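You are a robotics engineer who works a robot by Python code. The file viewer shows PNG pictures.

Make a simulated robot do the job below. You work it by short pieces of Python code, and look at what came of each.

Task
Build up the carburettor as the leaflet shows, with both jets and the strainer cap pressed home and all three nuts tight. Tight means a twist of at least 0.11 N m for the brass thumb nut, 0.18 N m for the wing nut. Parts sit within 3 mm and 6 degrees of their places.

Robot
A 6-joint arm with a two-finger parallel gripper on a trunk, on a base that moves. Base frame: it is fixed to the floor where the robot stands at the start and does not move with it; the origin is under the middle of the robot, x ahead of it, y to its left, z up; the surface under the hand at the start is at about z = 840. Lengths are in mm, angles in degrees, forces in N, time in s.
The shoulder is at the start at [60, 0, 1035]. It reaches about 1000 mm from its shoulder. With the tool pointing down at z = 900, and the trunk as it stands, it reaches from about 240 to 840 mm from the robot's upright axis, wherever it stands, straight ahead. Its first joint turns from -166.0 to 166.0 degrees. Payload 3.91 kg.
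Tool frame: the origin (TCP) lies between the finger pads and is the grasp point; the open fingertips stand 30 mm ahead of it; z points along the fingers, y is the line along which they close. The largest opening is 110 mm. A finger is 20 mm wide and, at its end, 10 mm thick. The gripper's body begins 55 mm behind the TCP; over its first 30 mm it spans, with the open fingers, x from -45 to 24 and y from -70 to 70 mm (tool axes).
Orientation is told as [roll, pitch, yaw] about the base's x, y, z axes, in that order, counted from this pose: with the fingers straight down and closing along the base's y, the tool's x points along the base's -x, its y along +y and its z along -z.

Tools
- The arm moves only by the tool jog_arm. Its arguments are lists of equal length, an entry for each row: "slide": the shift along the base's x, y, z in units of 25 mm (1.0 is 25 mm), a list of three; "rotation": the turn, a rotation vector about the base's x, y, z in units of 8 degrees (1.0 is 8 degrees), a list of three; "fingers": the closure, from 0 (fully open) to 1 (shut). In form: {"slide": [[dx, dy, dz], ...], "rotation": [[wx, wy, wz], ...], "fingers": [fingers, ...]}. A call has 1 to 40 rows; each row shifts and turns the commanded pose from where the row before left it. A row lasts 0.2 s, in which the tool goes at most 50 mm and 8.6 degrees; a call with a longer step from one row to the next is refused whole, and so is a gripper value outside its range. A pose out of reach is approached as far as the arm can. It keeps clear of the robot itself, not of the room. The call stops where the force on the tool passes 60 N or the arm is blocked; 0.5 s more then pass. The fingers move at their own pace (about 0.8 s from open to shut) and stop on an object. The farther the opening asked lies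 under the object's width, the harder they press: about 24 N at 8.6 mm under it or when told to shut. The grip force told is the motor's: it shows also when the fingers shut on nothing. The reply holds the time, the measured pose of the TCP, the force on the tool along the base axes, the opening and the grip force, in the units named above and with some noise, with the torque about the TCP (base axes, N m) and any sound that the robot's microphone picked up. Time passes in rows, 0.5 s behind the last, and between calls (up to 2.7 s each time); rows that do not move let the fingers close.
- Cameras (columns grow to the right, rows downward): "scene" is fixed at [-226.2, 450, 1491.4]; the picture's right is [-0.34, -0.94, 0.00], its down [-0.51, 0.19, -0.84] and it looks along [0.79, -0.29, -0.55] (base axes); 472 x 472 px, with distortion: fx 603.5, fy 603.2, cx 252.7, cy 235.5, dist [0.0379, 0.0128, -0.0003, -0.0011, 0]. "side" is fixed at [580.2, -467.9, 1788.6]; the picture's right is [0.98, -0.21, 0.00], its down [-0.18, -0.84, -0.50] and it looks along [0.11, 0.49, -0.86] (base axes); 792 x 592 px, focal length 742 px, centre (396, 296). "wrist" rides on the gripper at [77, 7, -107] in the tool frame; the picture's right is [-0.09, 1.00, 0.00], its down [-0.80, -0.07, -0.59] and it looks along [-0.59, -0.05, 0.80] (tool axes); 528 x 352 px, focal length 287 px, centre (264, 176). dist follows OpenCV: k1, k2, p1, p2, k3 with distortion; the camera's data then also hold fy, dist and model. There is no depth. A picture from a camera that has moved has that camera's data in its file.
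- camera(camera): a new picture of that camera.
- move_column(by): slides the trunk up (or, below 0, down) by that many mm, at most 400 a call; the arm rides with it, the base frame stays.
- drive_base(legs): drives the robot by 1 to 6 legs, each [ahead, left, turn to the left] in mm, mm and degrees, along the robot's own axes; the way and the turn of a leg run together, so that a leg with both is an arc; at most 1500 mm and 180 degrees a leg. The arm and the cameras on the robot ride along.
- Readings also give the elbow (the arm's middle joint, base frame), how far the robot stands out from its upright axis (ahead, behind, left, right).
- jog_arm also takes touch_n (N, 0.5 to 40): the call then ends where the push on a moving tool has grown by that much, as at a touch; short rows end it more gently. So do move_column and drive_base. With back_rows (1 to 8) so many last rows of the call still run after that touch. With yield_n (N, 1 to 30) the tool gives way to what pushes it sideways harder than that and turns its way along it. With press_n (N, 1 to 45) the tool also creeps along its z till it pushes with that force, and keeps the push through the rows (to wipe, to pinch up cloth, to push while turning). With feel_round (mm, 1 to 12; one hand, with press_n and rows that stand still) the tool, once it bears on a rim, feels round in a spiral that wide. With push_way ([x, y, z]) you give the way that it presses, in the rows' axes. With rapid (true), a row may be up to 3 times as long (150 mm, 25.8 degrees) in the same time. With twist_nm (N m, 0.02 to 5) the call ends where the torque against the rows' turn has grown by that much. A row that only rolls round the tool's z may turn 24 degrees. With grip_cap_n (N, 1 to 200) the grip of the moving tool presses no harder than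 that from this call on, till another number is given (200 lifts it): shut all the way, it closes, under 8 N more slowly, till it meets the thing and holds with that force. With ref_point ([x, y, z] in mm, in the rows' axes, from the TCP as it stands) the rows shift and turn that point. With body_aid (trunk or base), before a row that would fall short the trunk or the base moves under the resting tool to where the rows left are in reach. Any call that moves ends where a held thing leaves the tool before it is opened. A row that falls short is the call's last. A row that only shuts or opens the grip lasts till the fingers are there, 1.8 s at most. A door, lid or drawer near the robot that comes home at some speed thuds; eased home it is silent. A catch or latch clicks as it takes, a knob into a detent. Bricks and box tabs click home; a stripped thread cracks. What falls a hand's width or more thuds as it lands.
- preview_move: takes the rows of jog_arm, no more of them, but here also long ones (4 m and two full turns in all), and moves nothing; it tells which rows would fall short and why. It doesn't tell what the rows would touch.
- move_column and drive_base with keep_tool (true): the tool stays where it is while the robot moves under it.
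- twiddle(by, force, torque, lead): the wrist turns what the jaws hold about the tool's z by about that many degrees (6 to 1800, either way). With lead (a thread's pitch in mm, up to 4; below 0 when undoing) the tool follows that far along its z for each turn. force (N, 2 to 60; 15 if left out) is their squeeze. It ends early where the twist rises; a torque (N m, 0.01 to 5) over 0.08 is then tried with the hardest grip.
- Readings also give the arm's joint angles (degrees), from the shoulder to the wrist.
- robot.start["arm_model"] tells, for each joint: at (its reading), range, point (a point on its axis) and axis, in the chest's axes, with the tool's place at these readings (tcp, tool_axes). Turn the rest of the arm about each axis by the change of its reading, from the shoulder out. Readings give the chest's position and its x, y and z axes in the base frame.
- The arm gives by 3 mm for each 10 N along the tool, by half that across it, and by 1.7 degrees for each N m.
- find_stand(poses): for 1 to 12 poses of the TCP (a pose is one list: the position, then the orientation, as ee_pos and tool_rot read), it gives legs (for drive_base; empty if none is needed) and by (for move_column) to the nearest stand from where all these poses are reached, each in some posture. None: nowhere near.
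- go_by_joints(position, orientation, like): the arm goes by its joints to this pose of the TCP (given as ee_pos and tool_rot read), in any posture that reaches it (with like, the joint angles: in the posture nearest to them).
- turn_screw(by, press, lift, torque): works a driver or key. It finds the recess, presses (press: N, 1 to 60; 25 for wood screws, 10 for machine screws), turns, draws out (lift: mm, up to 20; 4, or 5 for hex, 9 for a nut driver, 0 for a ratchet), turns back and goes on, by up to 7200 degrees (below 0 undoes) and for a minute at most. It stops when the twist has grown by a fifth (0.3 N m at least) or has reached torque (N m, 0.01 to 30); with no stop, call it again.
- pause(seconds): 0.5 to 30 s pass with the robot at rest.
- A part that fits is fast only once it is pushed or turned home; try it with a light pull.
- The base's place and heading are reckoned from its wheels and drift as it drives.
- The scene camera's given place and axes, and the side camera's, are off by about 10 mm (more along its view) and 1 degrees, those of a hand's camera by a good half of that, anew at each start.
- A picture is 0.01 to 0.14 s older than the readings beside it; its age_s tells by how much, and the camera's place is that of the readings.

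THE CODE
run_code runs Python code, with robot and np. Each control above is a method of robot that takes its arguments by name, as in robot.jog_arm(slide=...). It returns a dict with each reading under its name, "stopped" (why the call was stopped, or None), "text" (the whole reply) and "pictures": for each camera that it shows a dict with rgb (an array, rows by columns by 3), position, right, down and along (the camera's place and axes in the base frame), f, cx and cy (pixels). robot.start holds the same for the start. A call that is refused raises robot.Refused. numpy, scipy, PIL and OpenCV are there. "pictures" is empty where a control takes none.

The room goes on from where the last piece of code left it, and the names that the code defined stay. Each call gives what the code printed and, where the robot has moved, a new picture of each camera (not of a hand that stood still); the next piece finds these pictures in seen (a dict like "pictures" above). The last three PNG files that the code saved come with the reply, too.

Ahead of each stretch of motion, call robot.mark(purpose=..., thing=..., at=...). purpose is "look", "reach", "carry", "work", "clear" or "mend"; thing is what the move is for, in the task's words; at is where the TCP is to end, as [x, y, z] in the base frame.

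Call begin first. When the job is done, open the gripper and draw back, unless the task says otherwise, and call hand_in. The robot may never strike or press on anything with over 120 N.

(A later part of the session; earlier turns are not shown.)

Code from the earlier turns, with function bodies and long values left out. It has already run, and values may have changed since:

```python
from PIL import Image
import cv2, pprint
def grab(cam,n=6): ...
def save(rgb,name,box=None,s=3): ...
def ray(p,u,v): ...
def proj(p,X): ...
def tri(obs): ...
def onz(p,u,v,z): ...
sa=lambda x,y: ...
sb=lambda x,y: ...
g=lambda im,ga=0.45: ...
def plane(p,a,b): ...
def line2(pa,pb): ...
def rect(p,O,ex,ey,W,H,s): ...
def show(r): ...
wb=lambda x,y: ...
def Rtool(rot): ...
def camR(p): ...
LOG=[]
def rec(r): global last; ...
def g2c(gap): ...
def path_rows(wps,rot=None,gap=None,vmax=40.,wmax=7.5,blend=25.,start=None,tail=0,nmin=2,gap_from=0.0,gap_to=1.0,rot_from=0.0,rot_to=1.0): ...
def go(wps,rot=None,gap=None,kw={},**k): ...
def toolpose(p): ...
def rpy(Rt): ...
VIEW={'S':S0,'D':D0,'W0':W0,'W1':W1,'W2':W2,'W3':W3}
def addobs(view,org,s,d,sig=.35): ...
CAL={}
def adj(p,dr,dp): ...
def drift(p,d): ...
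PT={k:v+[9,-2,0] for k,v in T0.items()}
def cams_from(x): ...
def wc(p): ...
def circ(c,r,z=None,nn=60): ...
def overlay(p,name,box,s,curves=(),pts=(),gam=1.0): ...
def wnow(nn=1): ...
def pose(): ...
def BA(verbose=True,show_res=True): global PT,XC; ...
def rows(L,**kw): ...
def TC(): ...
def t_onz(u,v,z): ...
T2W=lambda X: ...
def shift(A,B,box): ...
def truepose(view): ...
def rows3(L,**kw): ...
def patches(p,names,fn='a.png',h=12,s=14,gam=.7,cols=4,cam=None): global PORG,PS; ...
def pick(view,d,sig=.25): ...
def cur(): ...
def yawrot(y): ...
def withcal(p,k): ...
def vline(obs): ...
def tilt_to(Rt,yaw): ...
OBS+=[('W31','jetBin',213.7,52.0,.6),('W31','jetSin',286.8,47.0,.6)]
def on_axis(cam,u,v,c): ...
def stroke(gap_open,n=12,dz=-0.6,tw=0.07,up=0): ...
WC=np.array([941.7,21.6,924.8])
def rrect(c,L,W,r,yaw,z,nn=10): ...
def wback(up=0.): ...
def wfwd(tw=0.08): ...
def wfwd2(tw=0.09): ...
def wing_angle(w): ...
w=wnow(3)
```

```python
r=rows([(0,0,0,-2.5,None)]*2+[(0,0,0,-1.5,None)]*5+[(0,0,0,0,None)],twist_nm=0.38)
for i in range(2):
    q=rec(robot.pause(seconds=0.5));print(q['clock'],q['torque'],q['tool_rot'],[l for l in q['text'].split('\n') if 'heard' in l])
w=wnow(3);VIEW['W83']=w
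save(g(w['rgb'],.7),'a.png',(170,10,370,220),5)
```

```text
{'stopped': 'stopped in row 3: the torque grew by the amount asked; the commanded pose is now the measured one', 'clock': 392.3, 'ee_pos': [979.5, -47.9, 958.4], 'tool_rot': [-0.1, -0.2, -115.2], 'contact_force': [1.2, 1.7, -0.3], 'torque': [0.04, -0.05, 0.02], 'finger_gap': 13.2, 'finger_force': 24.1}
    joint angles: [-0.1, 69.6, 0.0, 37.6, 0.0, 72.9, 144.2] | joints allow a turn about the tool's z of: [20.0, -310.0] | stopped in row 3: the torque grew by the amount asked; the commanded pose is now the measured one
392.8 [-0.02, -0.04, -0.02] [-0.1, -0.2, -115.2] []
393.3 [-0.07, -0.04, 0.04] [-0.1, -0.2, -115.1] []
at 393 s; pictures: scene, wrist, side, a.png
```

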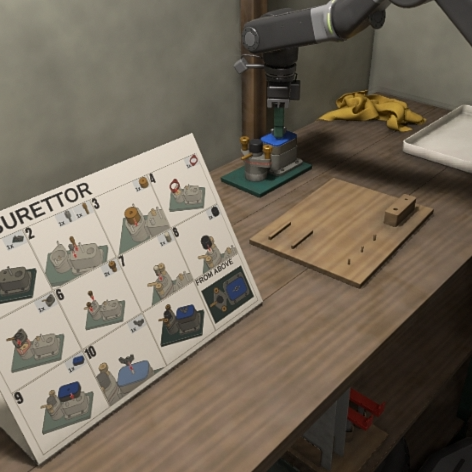

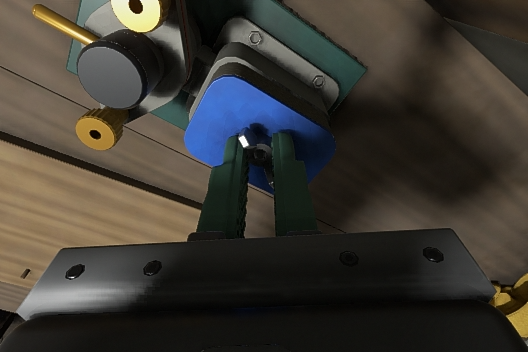

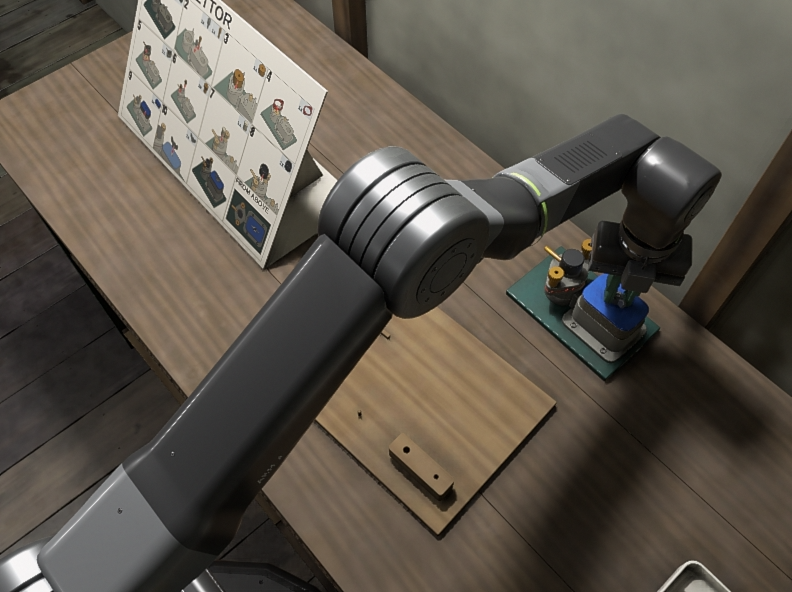

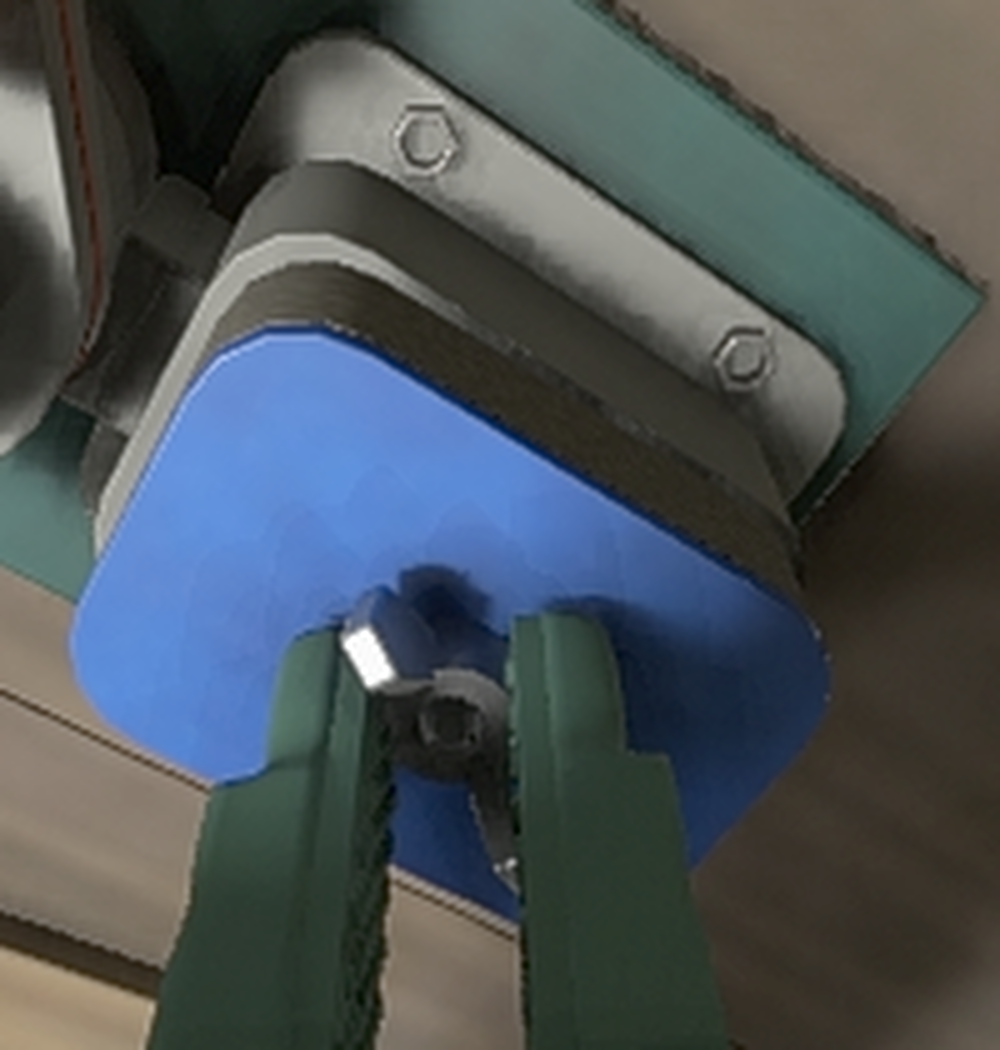

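```python
robot.mark(purpose='clear',thing='wing nut',at=[880,-100,1040])
r=rows([(0,0,0,0,g2c(47))])
w=wnow(3);VIEW['W84']=w
p0=np.array([979.5,-47.9,958.4])
r=go([[979.5,-47.9,1005],[890,-110,1045]],start=p0,gap=80,blend=25,gap_from=.3,gap_to=1.0,tail=1)
w=wnow(4);VIEW['W85']=w
sd=grab('side',10);sc=grab('scene',10)
cd=dict(CAL['D']);cd['rgb']=sd['rgb'];S=PT['studtop']
overlay(cd,'a.png',(530,225,680,375),7,[rrect(S,82,56,15,28.6,924.3),circ(WC,13.7,938.3)],gam=.7)
save(g(sc['rgb'],.8),'b.png',(215,110,320,200),10)
save(g(VIEW['W84']['rgb'],.7),'c.png',(60,0,400,230),3)
```

```text
{'stopped': None, 'clock': 394.1, 'ee_pos': [979.9, -48.4, 958.6], 'tool_rot': [-0.2, -0.2, -115.1], 'contact_force': [-0.2, -0.3, -0.8], 'torque': [0.01, 0.0, 0.0], 'finger_gap': 47.1, 'finger_force': 0.1}
    mean force: [0.07, 0.44, -0.37] | joint angles: [-0.1, 69.6, 0.0, 37.6, 0.0, 73.0, 144.0] | joints allow a turn about the tool's z of: [20.0, -310.0]
{'stopped': None, 'clock': 396.3, 'ee_pos': [889.6, -110.2, 1046.0], 'tool_rot': [0.0, 0.1, -115.0], 'contact_force': [-0.2, 0.0, 0.1], 'torque': [0.02, 0.01, -0.01], 'finger_gap': 82.8, 'finger_force': 0.0}
    joint angles: [0.9, 49.7, 0.0, 63.5, 0.0, 66.7, 142.9] | joints allow a turn about the tool's z of: [30.0, -310.0]
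at 396 s; pictures: scene, wrist, side, a.png, b.png, c.png
```

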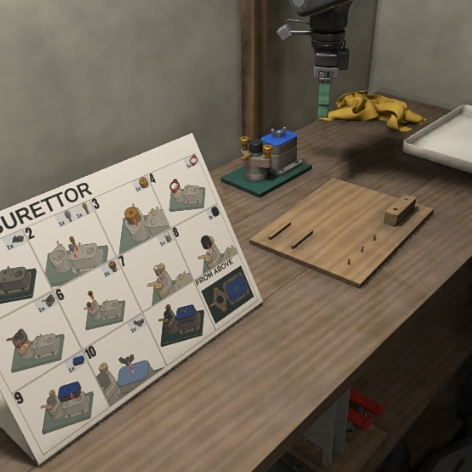

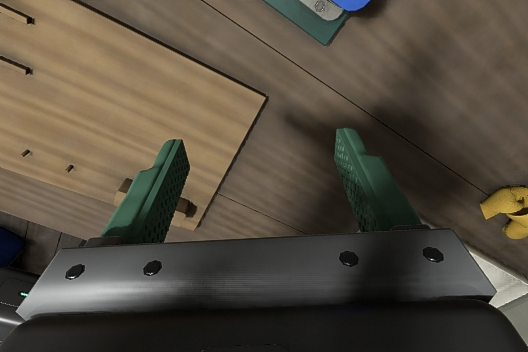

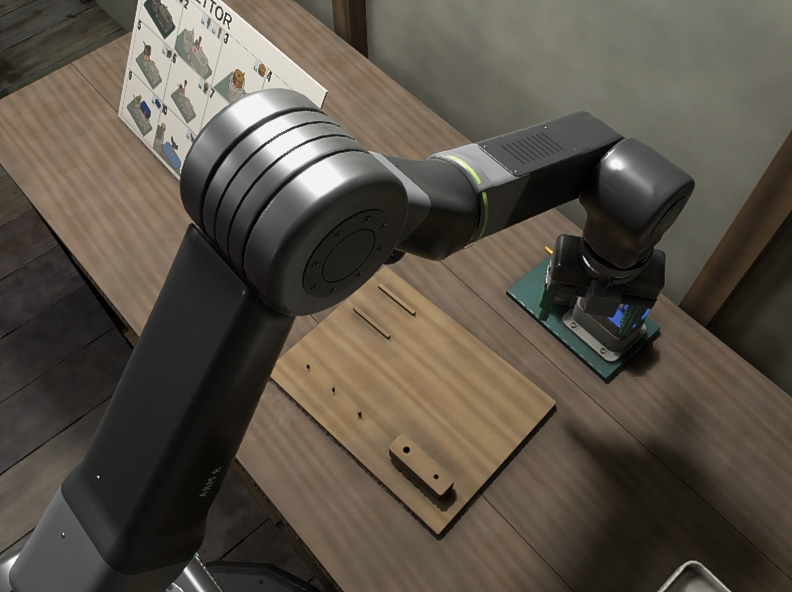

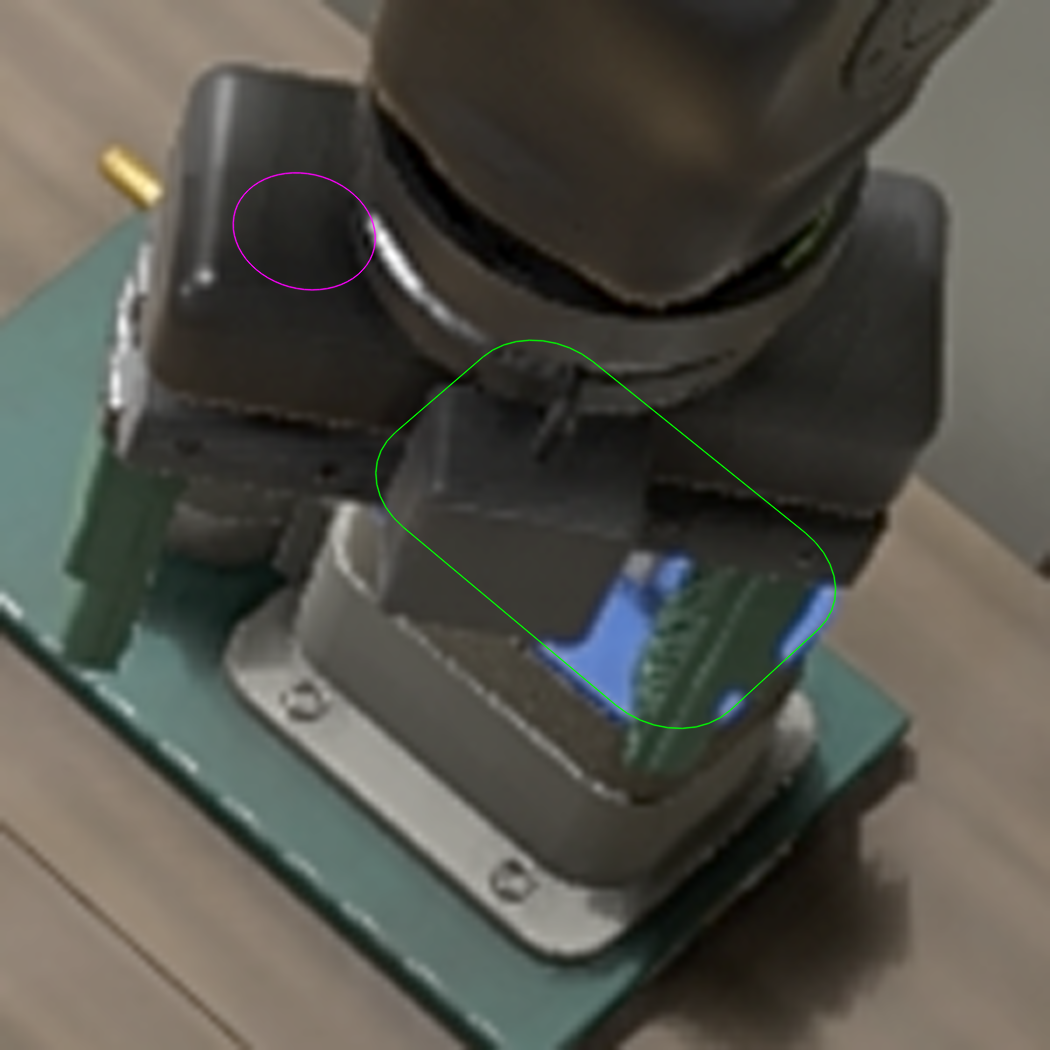

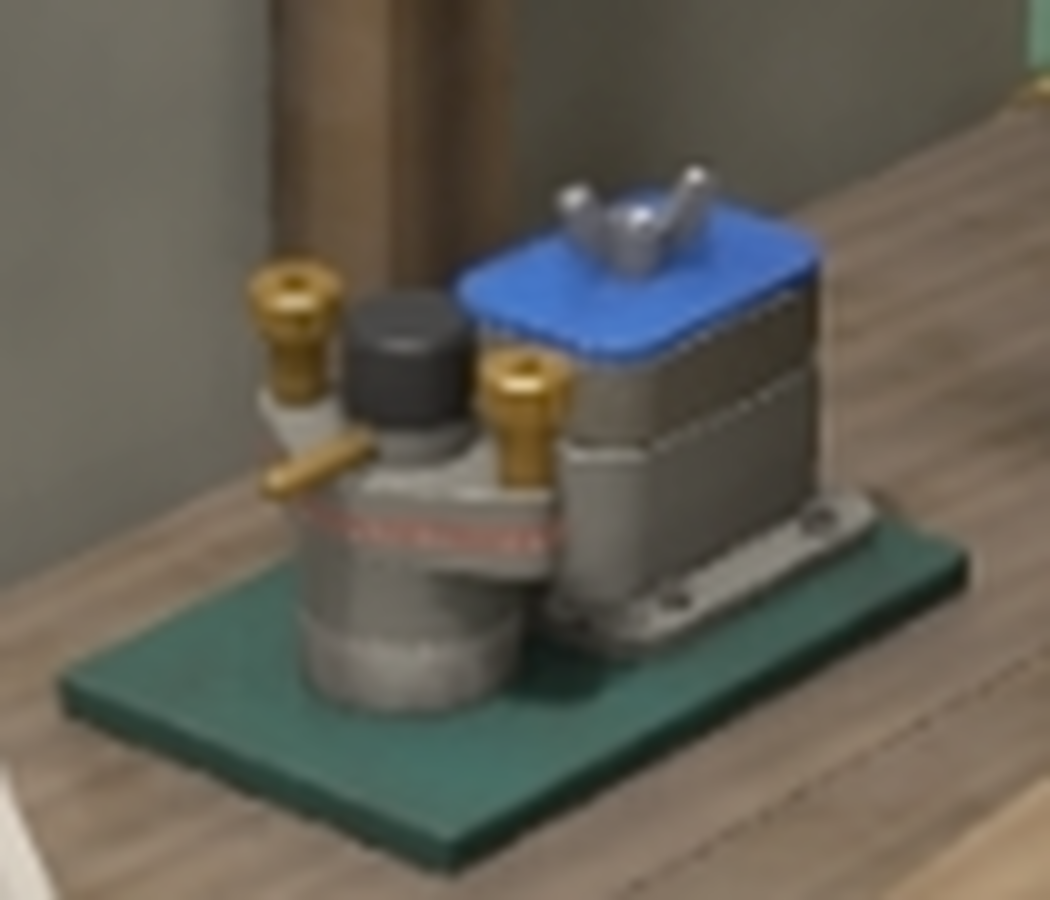

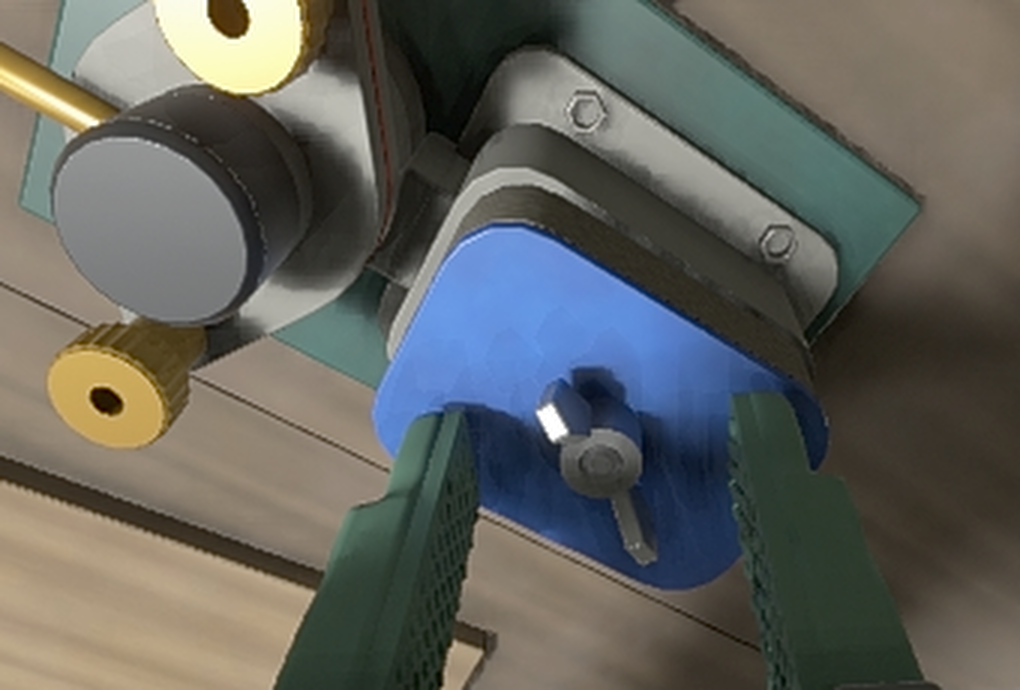

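```python
w=VIEW['W84']
OBS.append(('W84','nutNtop',60+106/3,401/3,.35));OBS.append(('W84','nutFtop',60+229/3,12/3,.5));OBS.append(('W84','pl2',60+20/3,206/3,.8))
OBS.append(('W84','studtop',60+599/3,461/3,.4))
BA(False,False)
c=dict(CAL['W84']);c['rgb']=w['rgb'];S=PT['studtop']
overlay(c,'a.png',(60,0,380,220),4,[rrect([S[0]-.3,S[1]-.8],82,56,15,28.6,923.8),circ(WC,13.7,938.1),circ(S,7.5,936.5),circ(S,7.5,923.8),rrect(S,87,60,15,28.6,898.5)],gam=.7)
print([ (q['clock'],l) for q in LOG for l in q['text'].split('\n') if l.startswith('heard')])
print(max(np.linalg.norm(q['contact_force']) for q in LOG if q.get('contact_force') is not None))
a=robot.start['pictures']['scene']['rgb'];b=grab('scene',4)['rgb']
Image.fromarray(cv2.resize(np.hstack([a,b]),None,fx=1.6,fy=1.6,interpolation=cv2.INTER_CUBIC)).save('b.png')
```

```text
mount [-0.11  0.49 -0.56  0.79 -2.74 -8.51] [0.06 0.05 0.05 0.16 0.32 0.47] drift [ 6.26 -5.77 -0.41 -0.47  0.22  0.04] fing [-0.77  1.1  -0.71  0.11] cost 619.3 n 606
[(19.1, 'heard: snap'), (22.6, 'heard: pop'), (35.1, 'heard: snap'), (43.9, 'heard: snap'), (308.4, 'heard: snap')]
17.165663401103963
at 396 s; pictures: a.png, b.png
```

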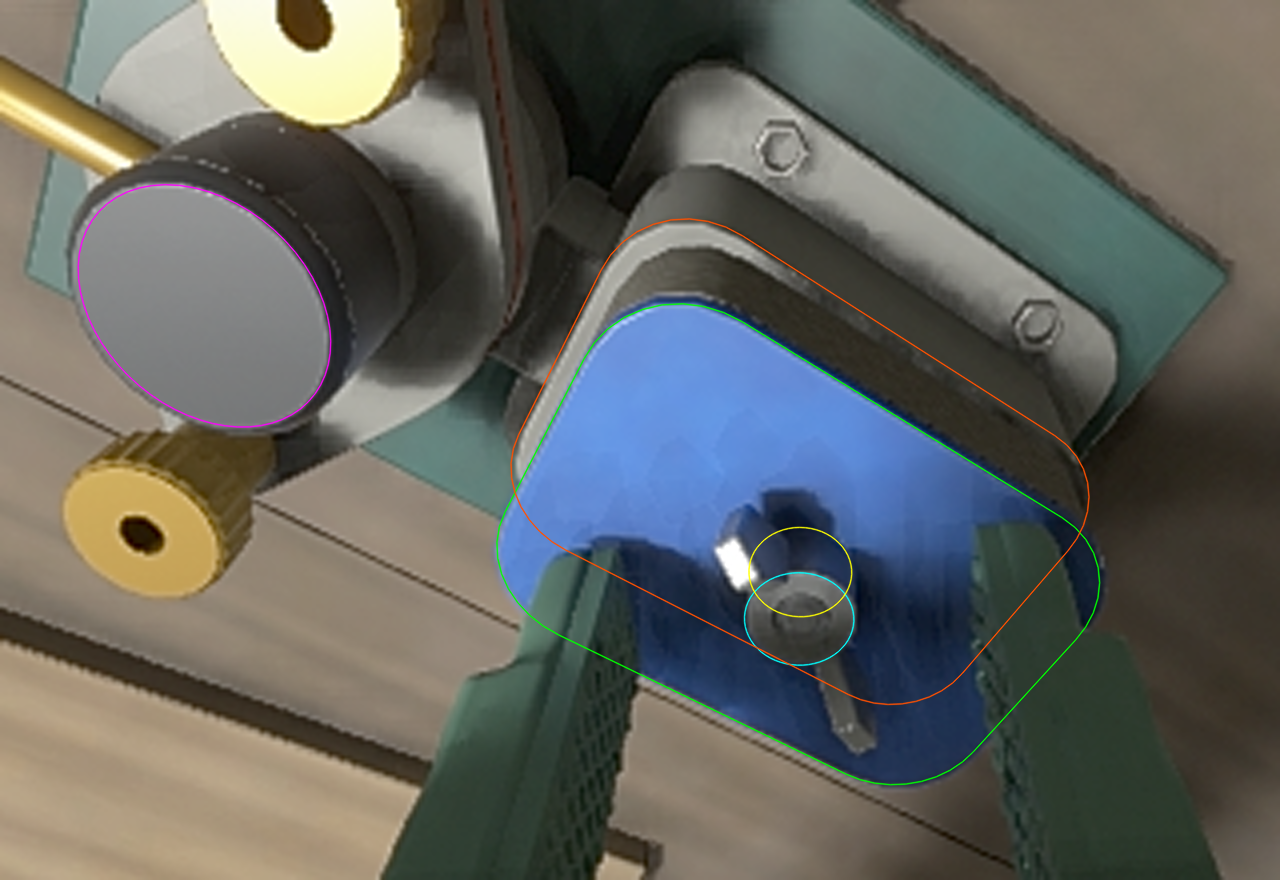

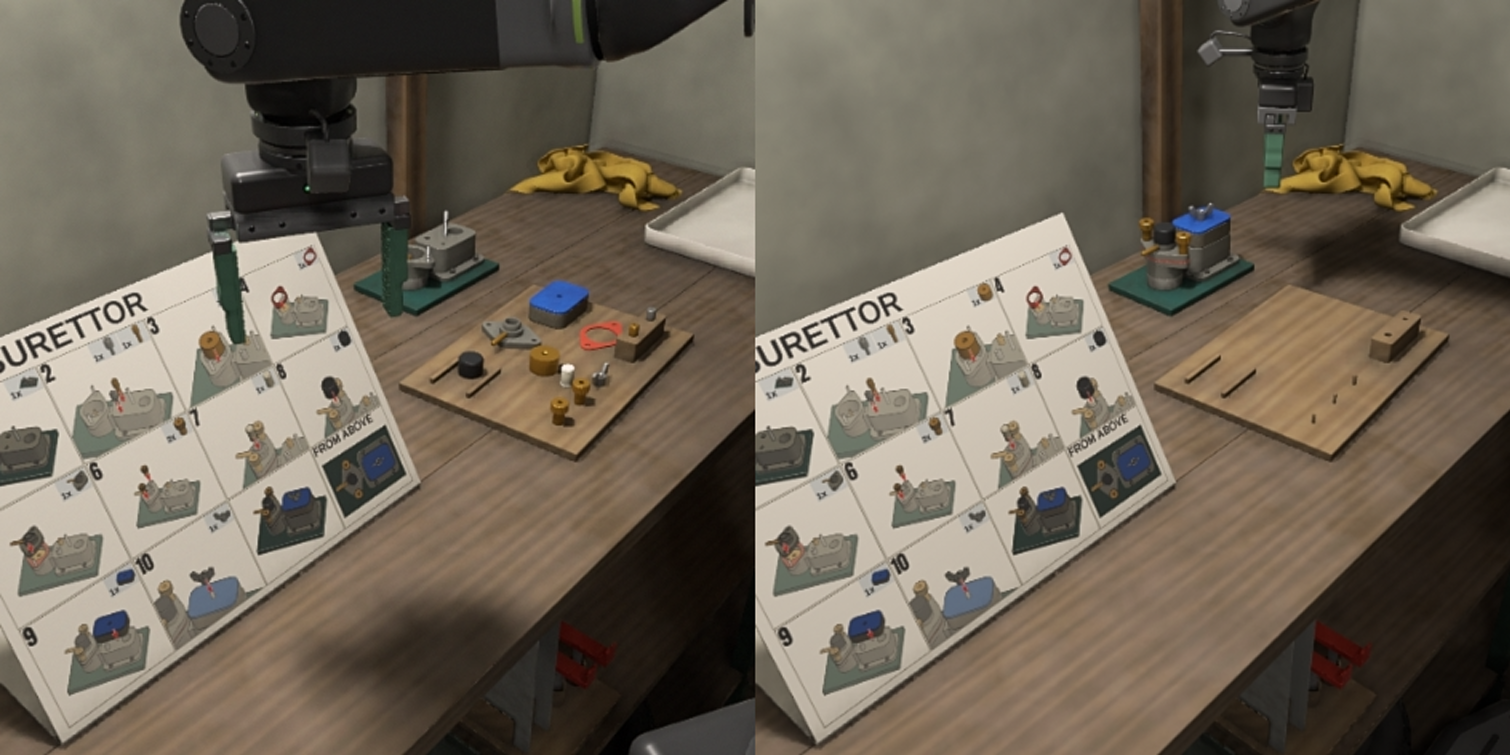

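Request:
hand_in()

```text
Handed in.
```

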